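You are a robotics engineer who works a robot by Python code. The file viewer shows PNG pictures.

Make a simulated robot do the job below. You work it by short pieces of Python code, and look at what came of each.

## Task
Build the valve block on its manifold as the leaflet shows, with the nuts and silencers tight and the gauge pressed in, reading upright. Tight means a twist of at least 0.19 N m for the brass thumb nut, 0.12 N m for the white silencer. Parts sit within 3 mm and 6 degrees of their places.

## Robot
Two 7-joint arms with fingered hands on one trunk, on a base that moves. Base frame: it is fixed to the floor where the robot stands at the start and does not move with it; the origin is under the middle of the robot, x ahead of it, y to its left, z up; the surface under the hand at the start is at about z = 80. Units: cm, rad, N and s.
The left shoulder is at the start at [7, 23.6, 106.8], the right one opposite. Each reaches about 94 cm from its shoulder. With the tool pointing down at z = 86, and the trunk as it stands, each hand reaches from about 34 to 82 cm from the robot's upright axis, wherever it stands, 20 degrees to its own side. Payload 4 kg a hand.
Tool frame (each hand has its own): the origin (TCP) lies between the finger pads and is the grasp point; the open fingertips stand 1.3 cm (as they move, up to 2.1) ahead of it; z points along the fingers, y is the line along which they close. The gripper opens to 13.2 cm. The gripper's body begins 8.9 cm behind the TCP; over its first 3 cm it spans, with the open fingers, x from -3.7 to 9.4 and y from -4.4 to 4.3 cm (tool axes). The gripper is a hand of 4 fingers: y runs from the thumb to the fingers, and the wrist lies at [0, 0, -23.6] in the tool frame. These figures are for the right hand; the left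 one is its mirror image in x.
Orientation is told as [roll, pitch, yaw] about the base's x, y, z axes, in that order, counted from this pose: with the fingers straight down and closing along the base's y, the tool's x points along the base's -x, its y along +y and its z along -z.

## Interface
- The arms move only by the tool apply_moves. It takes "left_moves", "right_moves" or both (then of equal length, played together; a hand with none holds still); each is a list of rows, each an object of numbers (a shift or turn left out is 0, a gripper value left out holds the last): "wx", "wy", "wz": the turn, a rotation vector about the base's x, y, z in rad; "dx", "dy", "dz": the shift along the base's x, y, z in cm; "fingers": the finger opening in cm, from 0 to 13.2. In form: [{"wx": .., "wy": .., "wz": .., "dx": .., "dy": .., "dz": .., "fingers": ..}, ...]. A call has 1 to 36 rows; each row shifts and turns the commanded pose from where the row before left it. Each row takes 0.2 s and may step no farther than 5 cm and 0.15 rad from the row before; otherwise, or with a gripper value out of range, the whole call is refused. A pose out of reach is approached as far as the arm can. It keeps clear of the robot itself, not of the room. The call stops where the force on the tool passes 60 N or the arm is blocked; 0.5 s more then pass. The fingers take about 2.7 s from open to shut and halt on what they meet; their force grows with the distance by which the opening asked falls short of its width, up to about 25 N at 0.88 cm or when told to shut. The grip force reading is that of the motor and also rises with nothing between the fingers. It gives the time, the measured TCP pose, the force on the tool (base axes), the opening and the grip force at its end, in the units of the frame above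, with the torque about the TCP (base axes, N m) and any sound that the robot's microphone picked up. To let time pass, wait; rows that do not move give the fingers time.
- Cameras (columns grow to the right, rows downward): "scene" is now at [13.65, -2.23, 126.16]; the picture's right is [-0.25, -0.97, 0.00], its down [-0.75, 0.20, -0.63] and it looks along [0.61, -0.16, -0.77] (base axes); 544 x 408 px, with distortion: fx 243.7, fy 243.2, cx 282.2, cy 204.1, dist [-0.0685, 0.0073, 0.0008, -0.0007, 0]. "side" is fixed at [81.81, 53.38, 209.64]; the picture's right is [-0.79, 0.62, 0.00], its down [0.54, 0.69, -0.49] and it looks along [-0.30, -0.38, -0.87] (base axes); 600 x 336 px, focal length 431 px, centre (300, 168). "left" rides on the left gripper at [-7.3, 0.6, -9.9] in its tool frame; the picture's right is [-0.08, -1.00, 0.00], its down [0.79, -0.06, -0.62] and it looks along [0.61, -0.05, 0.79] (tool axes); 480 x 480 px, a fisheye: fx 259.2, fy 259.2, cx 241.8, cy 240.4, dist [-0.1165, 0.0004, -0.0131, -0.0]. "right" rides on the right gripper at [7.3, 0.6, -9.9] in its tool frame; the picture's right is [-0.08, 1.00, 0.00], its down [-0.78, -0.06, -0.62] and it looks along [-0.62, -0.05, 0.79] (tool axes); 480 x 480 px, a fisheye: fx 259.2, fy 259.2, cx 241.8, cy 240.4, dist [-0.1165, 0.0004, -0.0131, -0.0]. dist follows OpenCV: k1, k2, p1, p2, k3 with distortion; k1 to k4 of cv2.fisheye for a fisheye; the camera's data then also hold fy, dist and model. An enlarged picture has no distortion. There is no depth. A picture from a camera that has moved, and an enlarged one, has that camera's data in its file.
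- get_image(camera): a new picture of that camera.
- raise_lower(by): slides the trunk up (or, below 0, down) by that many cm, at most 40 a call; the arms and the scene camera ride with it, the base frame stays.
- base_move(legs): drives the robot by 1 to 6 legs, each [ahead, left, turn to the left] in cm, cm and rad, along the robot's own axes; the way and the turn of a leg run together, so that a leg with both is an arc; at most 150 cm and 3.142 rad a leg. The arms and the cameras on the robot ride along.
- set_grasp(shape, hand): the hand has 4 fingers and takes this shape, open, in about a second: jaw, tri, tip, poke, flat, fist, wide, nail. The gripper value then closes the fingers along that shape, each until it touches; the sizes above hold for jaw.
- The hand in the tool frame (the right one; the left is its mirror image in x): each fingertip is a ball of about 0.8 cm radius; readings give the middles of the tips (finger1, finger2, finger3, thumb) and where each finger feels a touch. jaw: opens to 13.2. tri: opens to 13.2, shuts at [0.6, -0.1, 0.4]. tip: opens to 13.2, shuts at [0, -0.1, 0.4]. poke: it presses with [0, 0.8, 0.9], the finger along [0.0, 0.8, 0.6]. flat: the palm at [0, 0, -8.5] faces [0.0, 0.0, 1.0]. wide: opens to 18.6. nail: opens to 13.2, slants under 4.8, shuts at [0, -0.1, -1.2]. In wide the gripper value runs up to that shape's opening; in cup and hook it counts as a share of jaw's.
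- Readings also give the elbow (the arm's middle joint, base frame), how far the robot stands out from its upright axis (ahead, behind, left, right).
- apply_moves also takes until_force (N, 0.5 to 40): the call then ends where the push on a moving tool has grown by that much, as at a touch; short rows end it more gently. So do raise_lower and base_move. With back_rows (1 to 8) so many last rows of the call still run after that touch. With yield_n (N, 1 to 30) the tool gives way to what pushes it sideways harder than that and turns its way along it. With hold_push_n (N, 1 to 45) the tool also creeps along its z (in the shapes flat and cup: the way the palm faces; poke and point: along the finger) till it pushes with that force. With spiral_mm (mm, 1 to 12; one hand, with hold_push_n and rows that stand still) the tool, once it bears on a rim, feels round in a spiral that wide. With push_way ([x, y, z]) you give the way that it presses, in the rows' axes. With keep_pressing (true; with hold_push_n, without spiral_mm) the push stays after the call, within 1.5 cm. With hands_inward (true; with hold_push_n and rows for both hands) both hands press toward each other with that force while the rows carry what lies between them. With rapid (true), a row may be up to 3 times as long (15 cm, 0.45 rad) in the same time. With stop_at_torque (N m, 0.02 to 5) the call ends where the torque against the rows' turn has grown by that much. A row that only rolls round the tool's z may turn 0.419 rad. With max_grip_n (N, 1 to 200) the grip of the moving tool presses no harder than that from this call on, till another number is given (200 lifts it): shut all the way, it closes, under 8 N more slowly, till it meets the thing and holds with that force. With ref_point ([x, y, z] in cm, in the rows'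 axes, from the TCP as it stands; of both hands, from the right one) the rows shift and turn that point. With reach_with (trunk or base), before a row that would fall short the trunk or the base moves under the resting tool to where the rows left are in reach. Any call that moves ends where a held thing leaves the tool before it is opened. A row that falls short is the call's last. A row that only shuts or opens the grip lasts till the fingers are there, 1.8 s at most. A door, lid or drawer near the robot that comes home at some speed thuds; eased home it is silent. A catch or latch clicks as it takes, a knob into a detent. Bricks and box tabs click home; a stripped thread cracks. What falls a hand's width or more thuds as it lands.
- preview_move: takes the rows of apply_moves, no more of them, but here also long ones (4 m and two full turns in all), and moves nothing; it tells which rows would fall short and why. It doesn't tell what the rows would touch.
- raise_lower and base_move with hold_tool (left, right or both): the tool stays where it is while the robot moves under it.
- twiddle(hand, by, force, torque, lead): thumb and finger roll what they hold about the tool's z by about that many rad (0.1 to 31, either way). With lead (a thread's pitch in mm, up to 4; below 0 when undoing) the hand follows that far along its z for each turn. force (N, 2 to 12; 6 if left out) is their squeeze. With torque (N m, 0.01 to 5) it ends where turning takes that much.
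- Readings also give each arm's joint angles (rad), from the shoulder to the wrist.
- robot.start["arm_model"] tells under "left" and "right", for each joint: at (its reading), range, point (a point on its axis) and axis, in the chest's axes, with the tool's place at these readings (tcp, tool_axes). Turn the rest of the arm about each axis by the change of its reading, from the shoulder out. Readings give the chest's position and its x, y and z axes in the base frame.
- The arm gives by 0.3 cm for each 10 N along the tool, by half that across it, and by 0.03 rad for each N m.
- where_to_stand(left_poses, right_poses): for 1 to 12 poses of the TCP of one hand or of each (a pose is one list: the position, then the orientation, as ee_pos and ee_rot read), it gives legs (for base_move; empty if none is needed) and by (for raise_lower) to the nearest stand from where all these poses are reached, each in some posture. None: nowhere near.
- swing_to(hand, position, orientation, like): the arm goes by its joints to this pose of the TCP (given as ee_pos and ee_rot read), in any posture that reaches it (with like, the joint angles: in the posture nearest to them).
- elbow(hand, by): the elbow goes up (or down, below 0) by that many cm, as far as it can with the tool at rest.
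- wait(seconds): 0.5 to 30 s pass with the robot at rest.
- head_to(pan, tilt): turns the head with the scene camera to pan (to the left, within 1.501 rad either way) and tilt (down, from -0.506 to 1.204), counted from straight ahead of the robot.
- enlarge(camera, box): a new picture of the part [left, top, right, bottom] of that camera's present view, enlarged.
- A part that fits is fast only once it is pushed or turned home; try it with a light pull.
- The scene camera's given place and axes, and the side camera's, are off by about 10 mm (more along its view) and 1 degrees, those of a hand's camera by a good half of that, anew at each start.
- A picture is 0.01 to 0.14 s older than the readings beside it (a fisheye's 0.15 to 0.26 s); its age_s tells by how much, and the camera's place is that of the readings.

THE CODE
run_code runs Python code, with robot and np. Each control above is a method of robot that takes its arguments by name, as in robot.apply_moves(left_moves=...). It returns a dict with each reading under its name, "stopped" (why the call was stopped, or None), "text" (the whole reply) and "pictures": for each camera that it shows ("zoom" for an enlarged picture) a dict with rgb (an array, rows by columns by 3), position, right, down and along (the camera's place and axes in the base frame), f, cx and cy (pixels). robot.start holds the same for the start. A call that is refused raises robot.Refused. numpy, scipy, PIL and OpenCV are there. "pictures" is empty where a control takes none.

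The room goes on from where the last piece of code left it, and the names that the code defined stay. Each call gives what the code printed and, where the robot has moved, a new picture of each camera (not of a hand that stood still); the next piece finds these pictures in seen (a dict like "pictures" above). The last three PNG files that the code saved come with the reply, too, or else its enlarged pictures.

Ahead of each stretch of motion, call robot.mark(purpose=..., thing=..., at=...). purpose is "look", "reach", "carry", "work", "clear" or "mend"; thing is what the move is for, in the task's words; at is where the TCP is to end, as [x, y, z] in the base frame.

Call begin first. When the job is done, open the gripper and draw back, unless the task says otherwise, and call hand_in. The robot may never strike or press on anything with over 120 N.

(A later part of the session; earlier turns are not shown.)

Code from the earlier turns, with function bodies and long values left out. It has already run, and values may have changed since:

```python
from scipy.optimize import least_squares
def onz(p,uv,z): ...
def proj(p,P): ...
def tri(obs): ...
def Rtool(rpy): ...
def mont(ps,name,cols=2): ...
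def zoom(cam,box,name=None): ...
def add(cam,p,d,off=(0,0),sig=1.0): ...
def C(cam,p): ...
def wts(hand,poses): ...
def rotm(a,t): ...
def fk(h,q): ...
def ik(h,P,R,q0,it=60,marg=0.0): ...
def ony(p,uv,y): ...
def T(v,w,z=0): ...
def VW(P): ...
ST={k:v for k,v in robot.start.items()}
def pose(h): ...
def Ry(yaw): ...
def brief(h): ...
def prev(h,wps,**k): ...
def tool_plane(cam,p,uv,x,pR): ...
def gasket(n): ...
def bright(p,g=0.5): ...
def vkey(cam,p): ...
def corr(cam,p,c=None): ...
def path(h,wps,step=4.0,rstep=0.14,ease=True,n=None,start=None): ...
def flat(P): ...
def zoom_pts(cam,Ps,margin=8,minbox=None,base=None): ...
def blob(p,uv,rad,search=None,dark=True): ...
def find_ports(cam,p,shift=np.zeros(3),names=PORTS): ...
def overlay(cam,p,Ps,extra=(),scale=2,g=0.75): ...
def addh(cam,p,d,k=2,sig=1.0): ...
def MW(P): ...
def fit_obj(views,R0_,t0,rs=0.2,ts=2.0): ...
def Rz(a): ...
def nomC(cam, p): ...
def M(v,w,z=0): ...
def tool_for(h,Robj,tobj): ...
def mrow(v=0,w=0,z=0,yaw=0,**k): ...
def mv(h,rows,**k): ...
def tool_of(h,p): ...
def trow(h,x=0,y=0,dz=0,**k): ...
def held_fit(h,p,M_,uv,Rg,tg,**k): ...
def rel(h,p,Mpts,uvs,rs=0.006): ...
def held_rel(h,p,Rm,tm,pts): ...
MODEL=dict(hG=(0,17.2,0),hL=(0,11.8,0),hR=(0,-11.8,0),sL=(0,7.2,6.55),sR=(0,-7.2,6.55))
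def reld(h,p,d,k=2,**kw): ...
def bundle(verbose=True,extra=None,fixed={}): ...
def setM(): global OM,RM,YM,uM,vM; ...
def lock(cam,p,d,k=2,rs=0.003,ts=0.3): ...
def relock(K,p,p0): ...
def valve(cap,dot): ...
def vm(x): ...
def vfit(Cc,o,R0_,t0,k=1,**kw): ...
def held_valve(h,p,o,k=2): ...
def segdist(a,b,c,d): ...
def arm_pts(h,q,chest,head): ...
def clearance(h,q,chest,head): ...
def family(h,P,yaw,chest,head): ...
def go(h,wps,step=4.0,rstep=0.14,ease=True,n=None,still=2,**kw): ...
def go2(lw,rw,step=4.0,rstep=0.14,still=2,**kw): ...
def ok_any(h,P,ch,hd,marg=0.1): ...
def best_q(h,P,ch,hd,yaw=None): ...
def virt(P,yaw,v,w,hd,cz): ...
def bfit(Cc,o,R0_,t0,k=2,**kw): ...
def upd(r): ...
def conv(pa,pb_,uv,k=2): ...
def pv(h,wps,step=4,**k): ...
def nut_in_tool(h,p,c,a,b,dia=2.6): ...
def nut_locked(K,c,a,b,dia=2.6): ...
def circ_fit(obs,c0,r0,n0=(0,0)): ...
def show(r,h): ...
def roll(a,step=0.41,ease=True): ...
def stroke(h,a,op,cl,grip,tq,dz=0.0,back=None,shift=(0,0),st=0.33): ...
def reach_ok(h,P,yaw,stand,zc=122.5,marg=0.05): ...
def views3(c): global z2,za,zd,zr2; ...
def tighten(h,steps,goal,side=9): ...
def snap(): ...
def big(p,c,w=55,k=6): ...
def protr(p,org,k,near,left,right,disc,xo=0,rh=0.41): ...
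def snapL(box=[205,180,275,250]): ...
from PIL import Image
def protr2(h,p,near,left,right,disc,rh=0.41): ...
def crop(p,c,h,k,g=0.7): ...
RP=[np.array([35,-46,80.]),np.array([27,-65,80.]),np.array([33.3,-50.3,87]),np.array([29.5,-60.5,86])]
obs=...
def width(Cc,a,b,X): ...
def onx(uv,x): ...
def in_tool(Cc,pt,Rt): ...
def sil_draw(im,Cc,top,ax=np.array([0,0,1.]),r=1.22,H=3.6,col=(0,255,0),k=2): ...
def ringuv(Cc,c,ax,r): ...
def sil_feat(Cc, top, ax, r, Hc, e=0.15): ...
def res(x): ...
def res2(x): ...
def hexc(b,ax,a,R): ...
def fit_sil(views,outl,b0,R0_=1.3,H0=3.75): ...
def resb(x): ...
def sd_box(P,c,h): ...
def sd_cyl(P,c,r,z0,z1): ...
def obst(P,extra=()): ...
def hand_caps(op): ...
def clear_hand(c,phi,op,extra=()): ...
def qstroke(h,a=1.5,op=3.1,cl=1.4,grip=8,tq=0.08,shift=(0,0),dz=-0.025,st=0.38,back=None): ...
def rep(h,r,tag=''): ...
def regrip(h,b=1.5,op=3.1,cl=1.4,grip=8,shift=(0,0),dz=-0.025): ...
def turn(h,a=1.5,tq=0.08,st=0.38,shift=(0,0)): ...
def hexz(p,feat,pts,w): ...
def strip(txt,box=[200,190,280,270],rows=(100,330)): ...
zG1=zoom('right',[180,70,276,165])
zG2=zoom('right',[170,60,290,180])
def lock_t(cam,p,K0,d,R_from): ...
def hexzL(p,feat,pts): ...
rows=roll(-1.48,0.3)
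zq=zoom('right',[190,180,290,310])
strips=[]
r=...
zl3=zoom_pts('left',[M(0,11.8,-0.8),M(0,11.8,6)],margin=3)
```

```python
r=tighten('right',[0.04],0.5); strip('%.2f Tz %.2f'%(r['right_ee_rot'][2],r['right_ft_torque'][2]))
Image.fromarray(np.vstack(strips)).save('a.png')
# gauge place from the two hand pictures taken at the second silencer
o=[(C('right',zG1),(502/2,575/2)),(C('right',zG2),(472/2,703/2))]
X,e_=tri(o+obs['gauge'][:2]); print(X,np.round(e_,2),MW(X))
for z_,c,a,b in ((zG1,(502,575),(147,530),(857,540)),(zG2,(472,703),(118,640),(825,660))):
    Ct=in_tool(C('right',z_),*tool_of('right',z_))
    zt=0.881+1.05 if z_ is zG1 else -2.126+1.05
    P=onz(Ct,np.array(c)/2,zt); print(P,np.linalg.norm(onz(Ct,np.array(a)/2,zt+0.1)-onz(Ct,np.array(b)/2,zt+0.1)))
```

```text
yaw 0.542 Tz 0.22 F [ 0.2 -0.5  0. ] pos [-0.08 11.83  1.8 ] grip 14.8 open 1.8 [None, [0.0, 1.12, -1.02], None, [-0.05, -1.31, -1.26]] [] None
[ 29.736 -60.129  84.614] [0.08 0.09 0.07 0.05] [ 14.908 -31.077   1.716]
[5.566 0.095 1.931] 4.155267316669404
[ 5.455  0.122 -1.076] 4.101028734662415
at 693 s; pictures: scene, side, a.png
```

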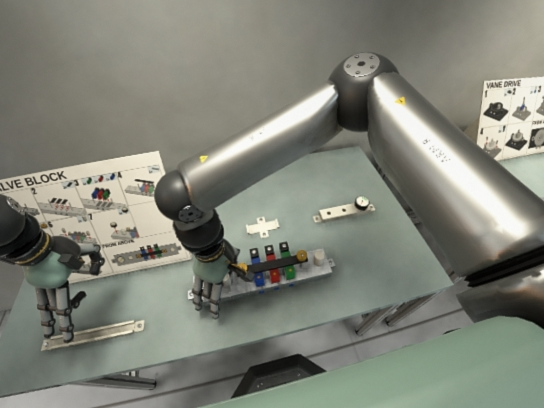

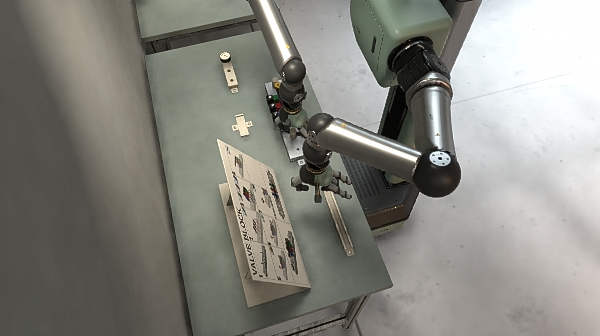

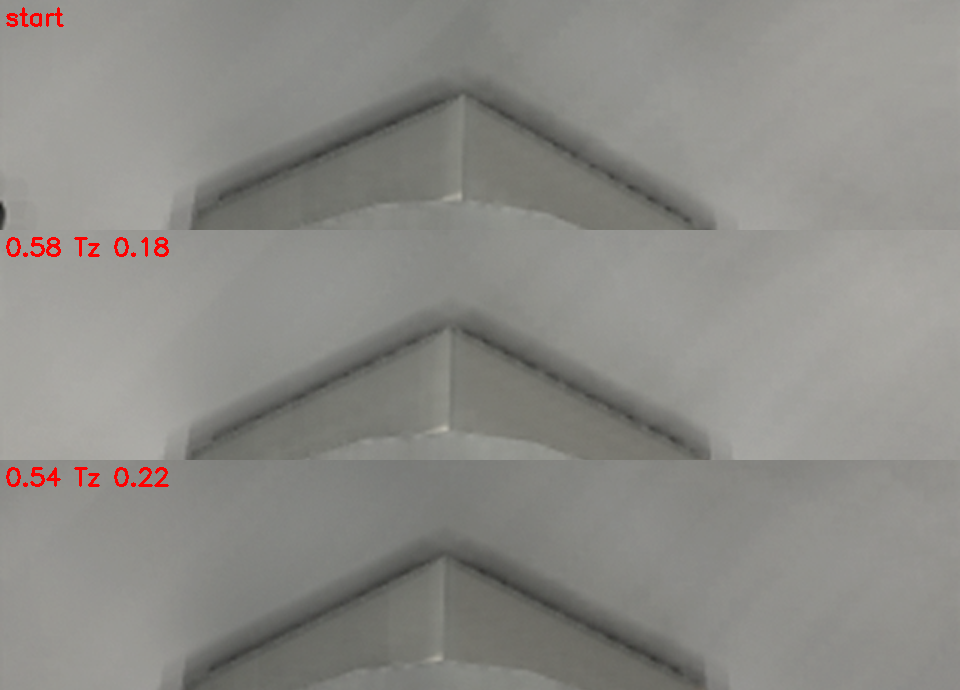

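```python
p0,_=pose('right')
robot.mark(purpose='clear',thing='second white silencer',at=[float(p0[0]),float(p0[1]),float(p0[2]+5)])
r=mv('right',[dict(fingers=3.5)],max_grip_n=10)
tg=M(14.72,-31.2,3.8)
robot.mark(purpose='reach',thing='gauge',at=[float(a) for a in M(14.72,-31.2,-0.2)])
p0,_=pose('right'); m0=MW(p0)
wps=[(p0+[0,0,3.2],None,None),(M(m0[0]+0.6,m0[1]+0.2,7.6),None,None),(M(3.5,7,9.6),Rtool([0,0,0.7]),5.2),(M(11,-15,9.0),Rtool([0,0,1.1]),None),(M(14.4,-29.5,5.8),Rtool([0,0,1.2]),None),(tg,None,None)]
print(pv('right',wps,step=3.5))
r=go('right',wps,step=3.3,still=3)
print(MW(pose('right')[0]),r['right_fingertips'])
zG3=zoom('right',[150,130,330,310]); CR=in_tool(C('right',zG3),*tool_of('right',zG3))
Image.fromarray(overlay('right',zG3,[],g=0.8)).save('a.png')
zs=zoom_pts('side',RP,margin=4); Image.fromarray(overlay('side',zs,[pose('right')[0]+pose('right')[1]@np.array(t) for t in ST['right_fingertips']],g=0.9)).save('b.png')
zn=zoom_pts('scene',[M(4,21,0),M(-4,21,-3),M(4,-15,5),M(-4,-16,-3)],margin=6); Image.fromarray(overlay('scene',zn,[],g=0.9)).save('c.png')
```

```text
right pos [31.33, -14.68, 84.72] rot [0.009, 0.004, 0.535] F [-1.2, 0.5, -0.4] T [0.02, 0.0, 0.02] open 3.55 grip 0.1 | stopped: None
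every row is in reach
right pos [29.54, -60.28, 86.81] rot [-0.001, -0.005, 1.202] F [-0.1, 0.4, -0.7] T [0.01, 0.0, -0.04] open 5.2 grip 0.1 | stopped: None
[ 14.78  -31.289   3.913] [[2.29, 10.3, -1.24], [0.01, 3.36, -0.79], [-2.34, 10.3, -1.23], [0.03, -3.44, -1.05]]
at 700 s; pictures: scene, right, side, a.png, b.png, c.png
```

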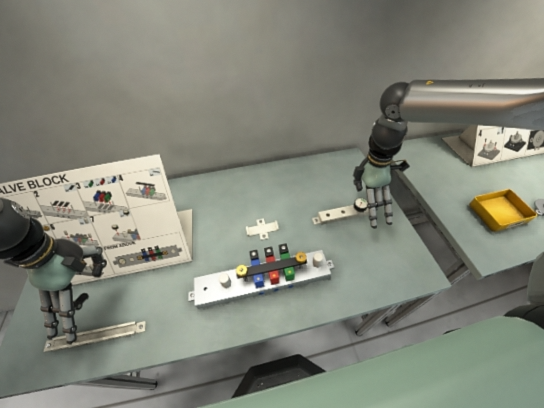

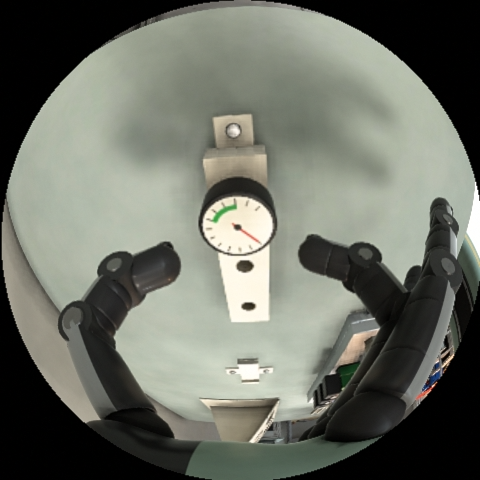

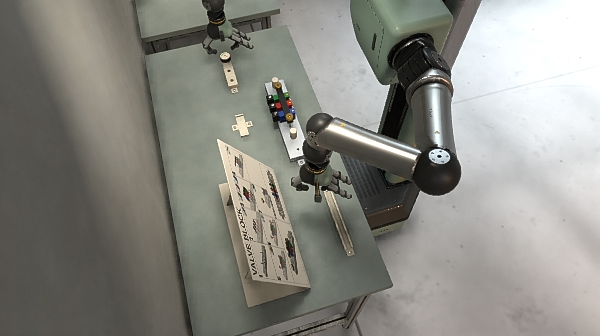

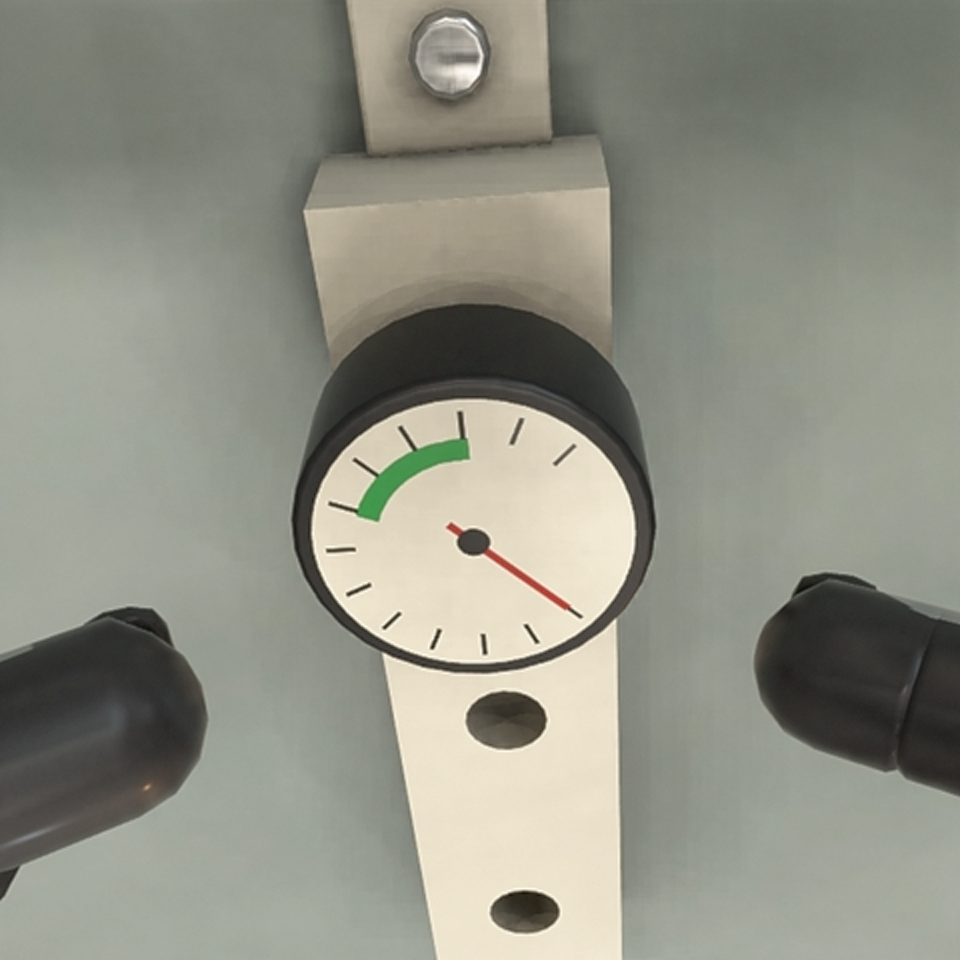

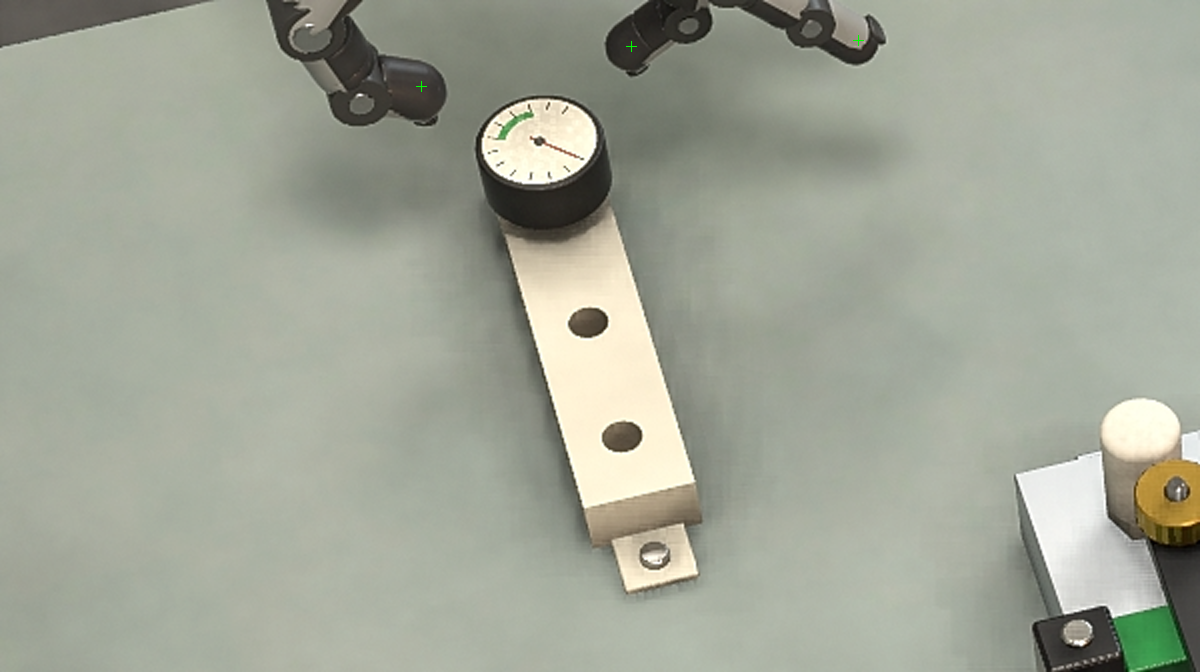

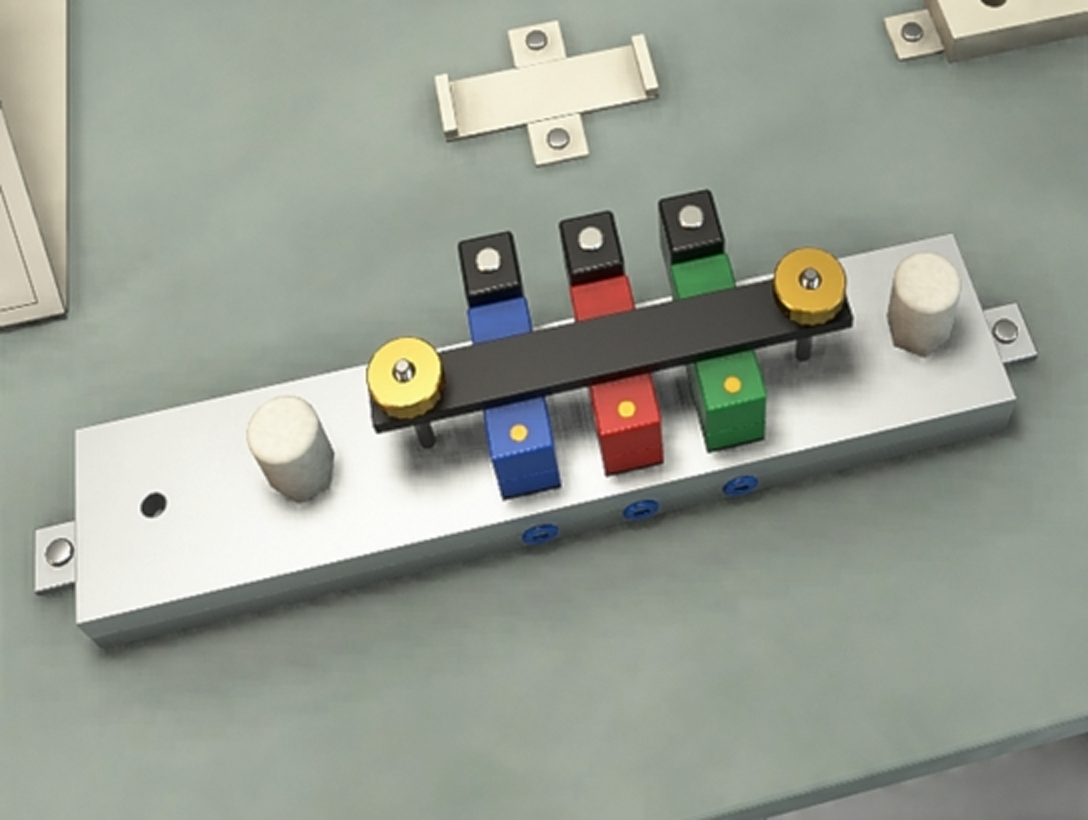

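```python
def ring_ext(Cc,c,r,ax=np.array([0,0,1.])):
    U=ringuv(Cc,c,ax,r); return np.array([U[:,1].min(),U[:,1].max(),U[:,0].min(),U[:,0].max()])
CG1=in_tool(C('right',zG1),*tool_of('right',zG1)); CG2=in_tool(C('right',zG2),*tool_of('right',zG2))
def g_res(Cc,c,Rw,ctr,ext):
    e=ring_ext(Cc,c,Rw)-np.array([v if v is not None else 0 for v in ext]); e=e[[v is not None for v in ext]]
    return np.r_[proj(Cc,c)*2-ctr,e]
for Rw in (1.8,1.85,1.9):
    out=[]
    for Cc,ctr,ext,x0 in ((CG1,(502,575),(179,889,185,818),(5.5,0.1,1.9)),(CG2,(472,703),(315,None,154,786),(5.5,0.1,-1.1)),(CR,(474,542),(398,662,312,636),(0.01,0.1,2.0))):
        s=least_squares(lambda x:g_res(Cc,x,Rw,ctr,ext),x0); out.append((s.x.round(2),np.abs(s.fun).max().round(1)))
    print(Rw,out)
for a,b in ((zG1,zG3),(zG2,zG3),(zG1,zG2)):
    pa,Ra=tool_of('right',a); pb_,Rb=tool_of('right',b); print(Rb.T@(pa-pb_))
```

```text
1.8 [(array([5.61, 0.12, 1.66]), np.float64(0.5)), (array([ 5.49,  0.14, -1.22]), np.float64(0.2)), (array([-0.14,  0.05,  1.77]), np.float64(1.1))]
1.85 [(array([5.56, 0.1 , 1.96]), np.float64(0.5)), (array([ 5.43,  0.11, -1.  ]), np.float64(0.2)), (array([-0.35,  0.03,  2.07]), np.float64(1.1))]
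1.9 [(array([5.51, 0.07, 2.26]), np.float64(0.5)), (array([ 5.38,  0.09, -0.78]), np.float64(0.2)), (array([-0.56,  0.  ,  2.37]), np.float64(1.1))]
[-5.935 -0.149 -0.1  ]
[-5.682 -0.071  3.003]
[-0.233 -0.08  -3.104]
at 700 s; pictures: none, as the robot has not moved
```

```python
c0=np.array([-0.28,0.04,1.98])
s=least_squares(lambda h:ring_ext(CR,c0+[0,0,h[0]],2.07)[0]-304,[1.8]); print('body height',s.x)
r=mv('right',[trow('right',-0.1,0.02,-0.9),trow('right',-0.1,0.02,-1.3),dict(dz=-1.1),dict(dz=-0.6),{},{}],until_force=3)
print(MW(pose('right')[0]))
zG4=zoom('right',[160,180,320,340]); CR2=in_tool(C('right',zG4),*tool_of('right',zG4))
Image.fromarray(overlay('right',zG4,[],g=0.8)).save('a.png')
zs=zoom_pts('side',RP,margin=4); Image.fromarray(overlay('side',zs,[pose('right')[0]+pose('right')[1]@np.array(t) for t in ST['right_fingertips']],g=0.9)).save('b.png')
```

```text
body height [1.808]
right pos [29.52, -59.92, 82.73] rot [-0.002, -0.007, 1.201] F [0.1, 0.0, 0.9] T [0.0, 0.0, -0.01] open 5.2 grip 0.1 | stopped: None
[ 14.631 -30.961  -0.167]
at 702 s; pictures: scene, right, side, a.png, b.png
```

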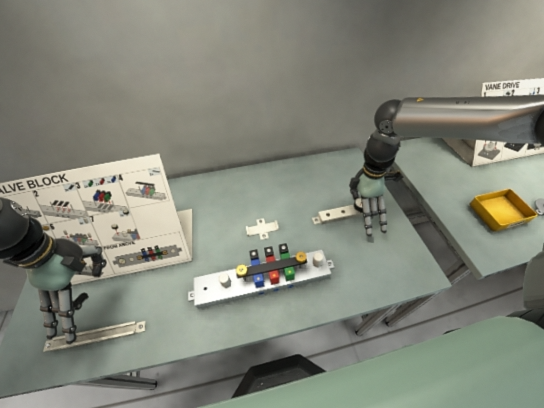

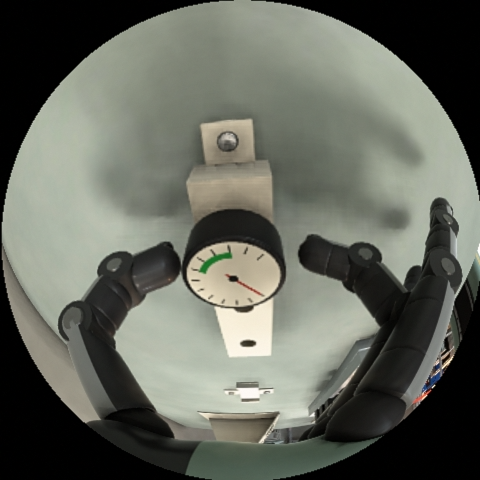

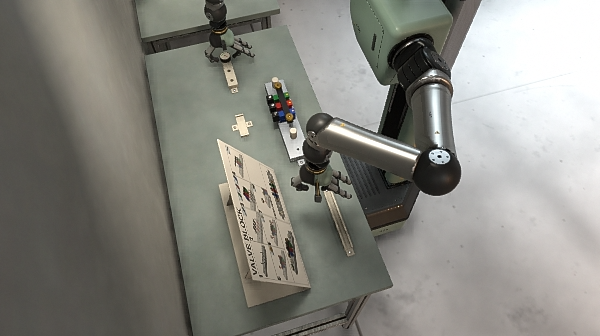

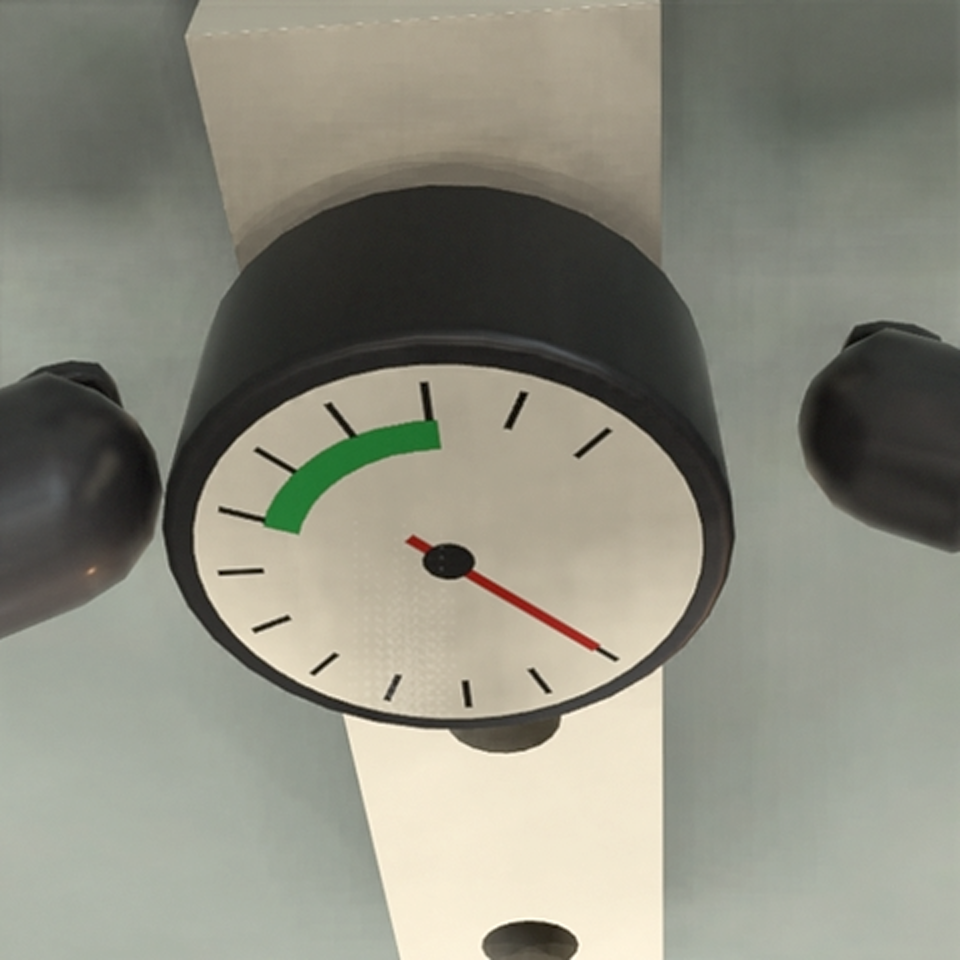

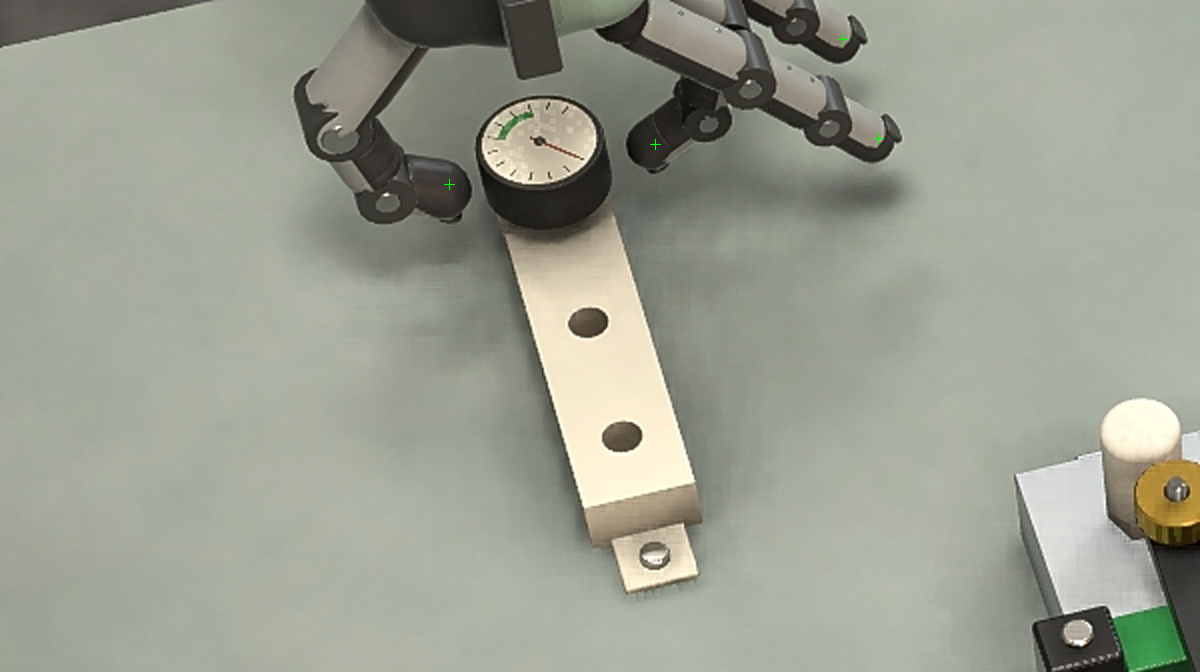

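```python
for Rw in (1.8,1.835,1.87):
    s=least_squares(lambda x:g_res(CR2,x,Rw,(449,561),(363,716,193,704)),[0.01,0.01,-2.0]); s1=least_squares(lambda x:g_res(CR,x,Rw,(474,542),(398,662,312,636)),[0.01,0.01,2.0]); print(Rw,s.x.round(2),np.abs(s.fun).max().round(1),(s.x-s1.x).round(2))
pa,Ra=tool_of('right',zG3); pb_,Rb=tool_of('right',zG4); print(Rb.T@(pa-pb_))
pp,RR=pose('right'); CS=in_tool(C('side',zs),pp,RR)
print(tri([(CR2,(449/2,561/2)),(CS,((539+2)/2,(141-2)/2))]))
s=least_squares(lambda x:g_res(CR2,x,1.835,(449,561),(363,716,193,704)),[0.01,0.01,-2.0])
print('outer r',least_squares(lambda r_:ring_ext(CR2,s.x+[0,0,0.12],r_[0])[2:]-[164,735],[2.05]).x)
```

```text
1.8 [ 0.29 -0.02 -2.24] 2.3 [ 0.43 -0.07 -4.02]
1.835 [ 0.15 -0.04 -2.11] 2.3 [ 0.44 -0.07 -4.09]
1.87 [ 0.01 -0.05 -1.98] 2.3 [ 0.45 -0.07 -4.17]
[ 0.31  -0.073 -3.871]
(array([ 0.081, -0.149, -2.044]), [np.float64(0.10261724662732231), np.float64(0.10261724662732244)])
outer r [2.075]
at 702 s; pictures: none, as the robot has not moved
```

```python
r=mv('right',[trow('right',0.14,-0.05,0.16),{},dict(fingers=3.0),{}],max_grip_n=14)
print(r.get('right_touch'),r['right_fingertips'])
zG5=zoom('right',[160,180,320,340]); Image.fromarray(overlay('right',zG5,[],g=0.8)).save('a.png')
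if np.linalg.norm(r['right_wrist_force'])<5 and r['right_opening']>3.3:
    robot.mark(purpose='carry',thing='gauge',at=[float(a) for a in M(-0.15,17.2,0.8)])
    r=mv('right',[dict(dz=0.4),dict(dz=0.6),dict(dz=0.7),dict(dz=0.8),dict(dz=0.8),dict(dz=0.6),{},{}],until_force=8)
    print(r.get('right_touch'),MW(pose('right')[0]))
    zG6=zoom('right',[160,180,320,340]); Image.fromarray(overlay('right',zG6,[],g=0.8)).save('b.png')
    zs=zoom_pts('side',RP,margin=4); Image.fromarray(overlay('side',zs,[],g=0.9)).save('c.png')
```

```text
right pos [29.43, -60.08, 83.05] rot [-0.002, -0.008, 1.202] F [0.1, -0.6, -0.1] T [0.0, -0.01, -0.01] open 3.58 grip 13.9 | stopped: None
[None, [-0.05, 2.05, -1.11], None, [-0.02, -2.13, -1.13]] [[2.36, 8.86, -0.14], [-0.02, 2.54, -1.12], [-2.34, 8.97, -0.06], [-0.03, -2.84, -1.32]]
right pos [29.73, -60.19, 86.93] rot [-0.001, -0.007, 1.201] F [0.4, -0.6, -1.1] T [-0.04, -0.01, 0.04] open 3.56 grip 13.5 | stopped: None
[None, [-0.03, 2.0, -1.13], None, [-0.06, -2.03, -1.15]] [ 14.925 -31.136   4.033]
at 706 s; pictures: scene, right, side, a.png, b.png, c.png
```

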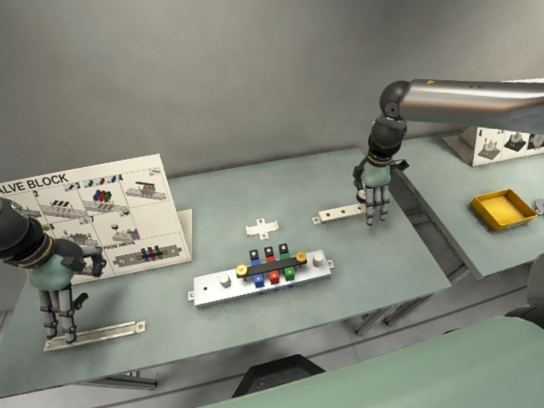

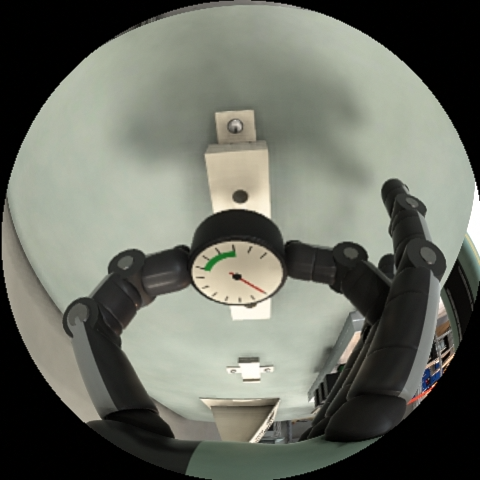

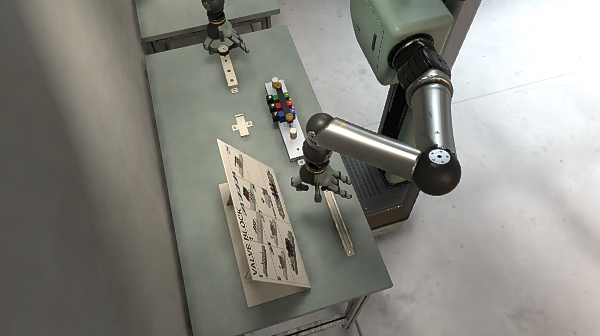

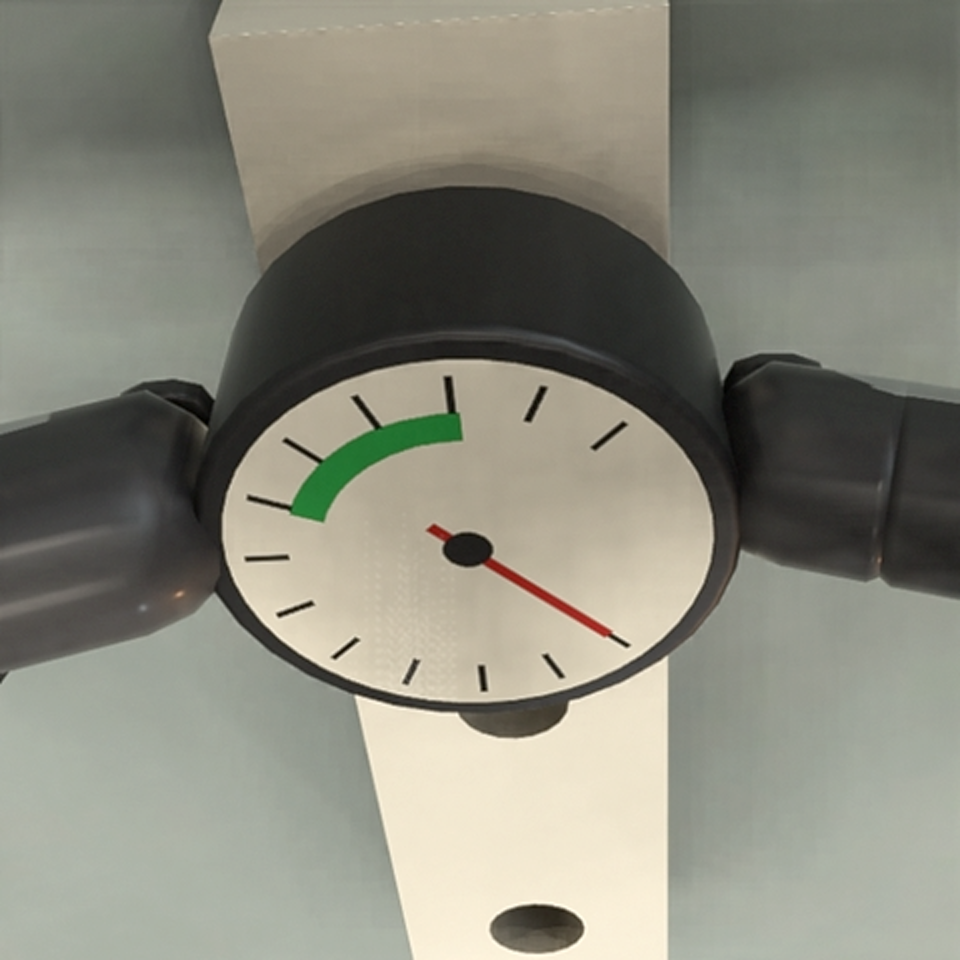

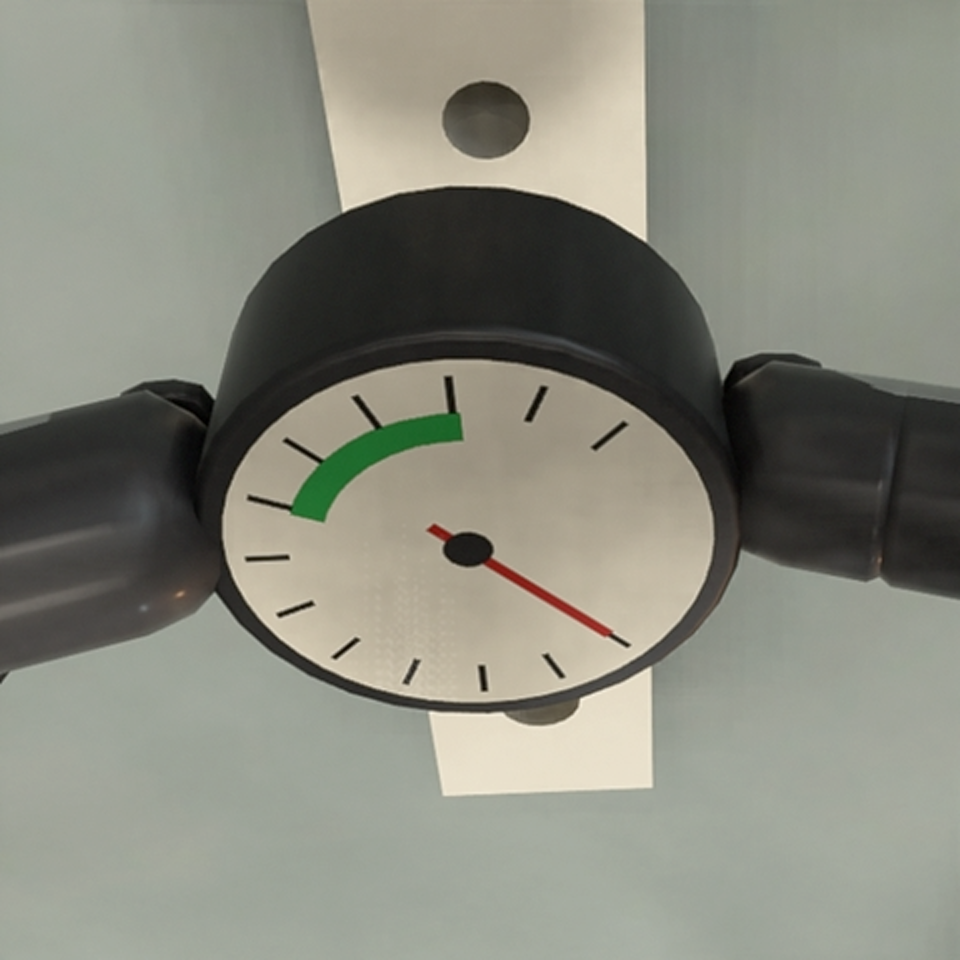

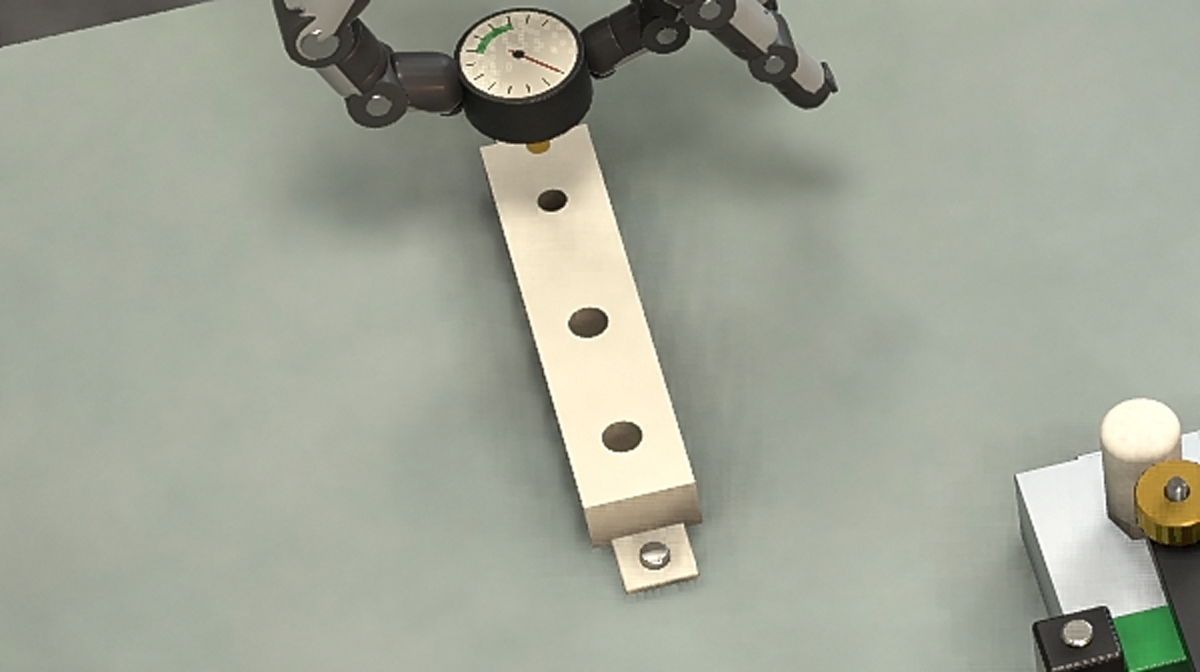

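```python
wps=[(M(14.2,-28.5,7.2),None,None),(M(10,-14,10.3),None,None),(M(1.5,12.5,10.3),Rtool([0,0,1.2]),None),(M(-0.05,16.9,8),None,None),(M(-0.15,17.1,3.5),None,None)]
print(pv('right',wps,step=3.0))
r=go('right',wps,step=3.0,still=3)
print(MW(pose('right')[0]),r.get('right_touch'))
zw=zoom('right',[130,60,350,345]); Image.fromarray(overlay('right',zw,[M(*MODEL[k]) for k in ('cFL','cNL','hG')],g=0.8)).save('a.png')
zl=zoom_pts('left',[M(4,20,-1),M(-4,20,-1),M(0,7,7),M(4,17,6),M(-4,17,6)],margin=4); Image.fromarray(overlay('left',zl,[M(*MODEL[k]) for k in ('cFL','cNL','hG','sL')],g=0.8)).save('b.png')
zs=zoom_pts('side',[M(4,21,0),M(-4,21,0),M(4,5,5),M(-4,5,5),M(0,17,6)],margin=4); Image.fromarray(overlay('side',zs,[],g=0.8)).save('c.png')
```

```text
every row is in reach
right pos [32.94, -9.71, 86.21] rot [-0.003, -0.003, 1.2] F [-0.2, -0.1, -0.6] T [0.01, -0.03, 0.01] open 3.55 grip 14.5 | stopped: None
[-0.411 17.065  3.313] [None, [-0.14, 2.01, -1.04], None, [-0.04, -2.13, -1.17]]
at 712 s; pictures: scene, right, side, a.png, b.png, c.png
```

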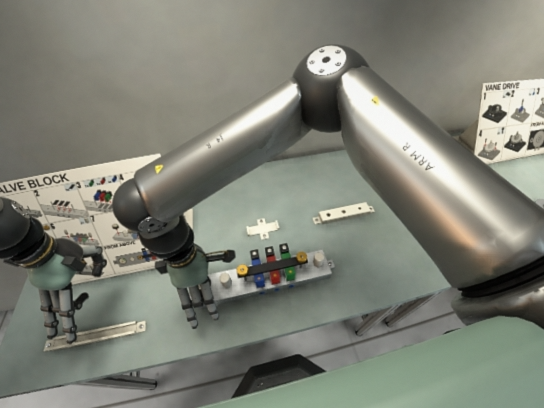

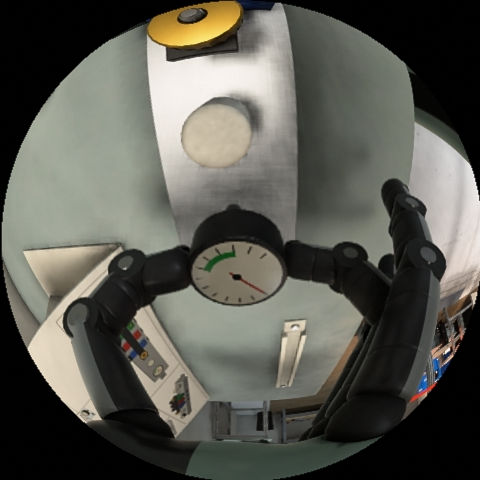

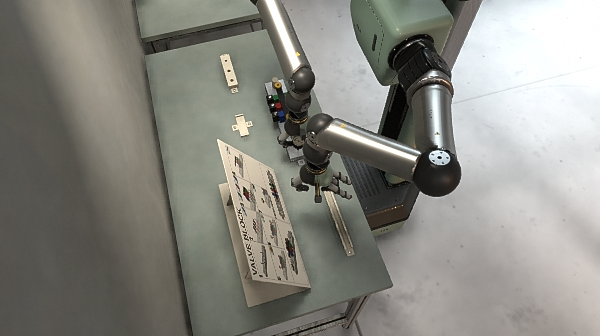

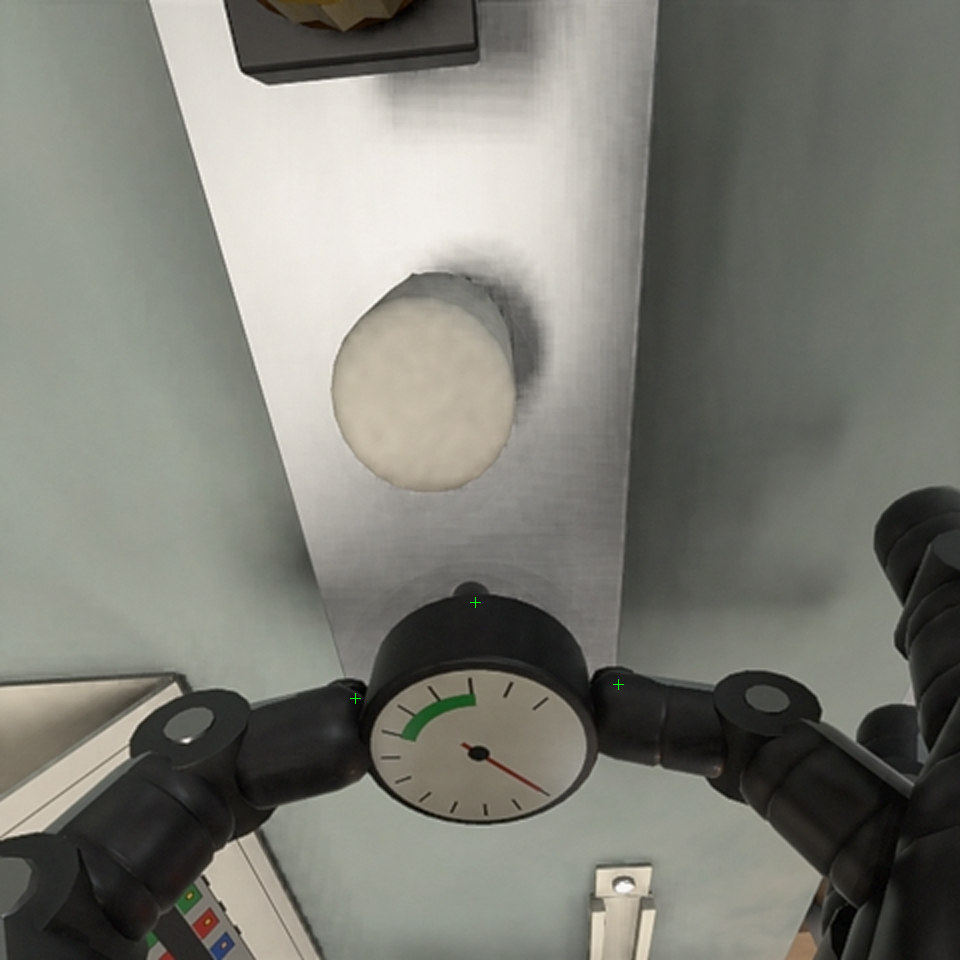

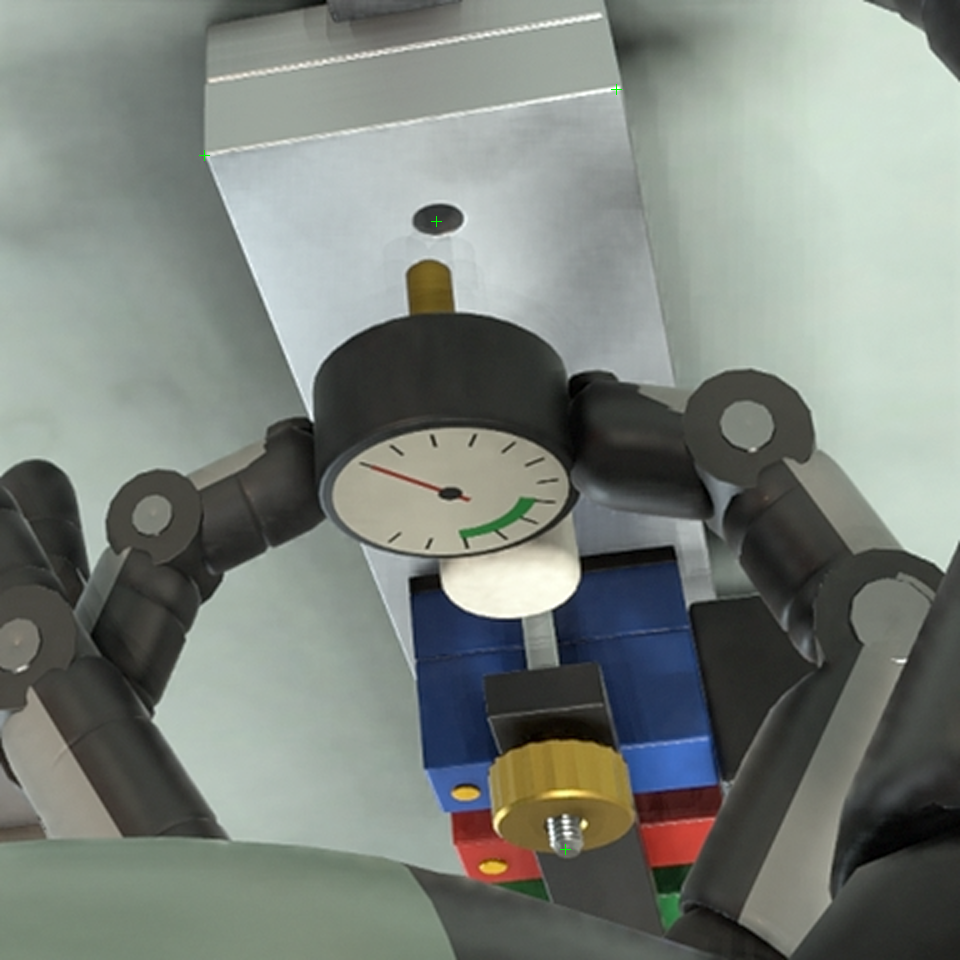

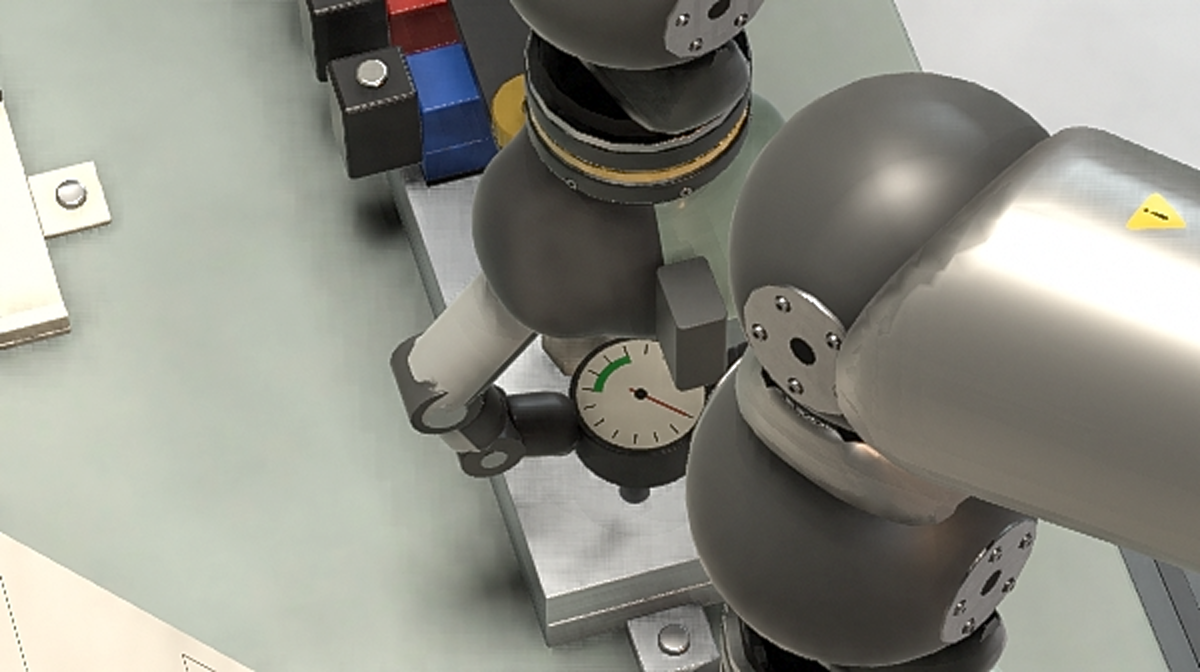

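```python
zq=zoom('right',[175,190,300,315]); Image.fromarray(overlay('right',zq,[],g=0.6)).save('a.png')
zl2=zoom_pts('left',[M(0,17.2,-0.8),M(0,17.2,6.5)],margin=1,minbox=[30,30]); Image.fromarray(overlay('left',zl2,[],g=0.7)).save('b.png')
pr=robot.get_image(camera='right')['pictures']['right']; Image.fromarray(overlay('right',pr,[],g=0.7)).save('c.png')
```

```text
at 712 s; pictures: a.png, b.png, c.png
```

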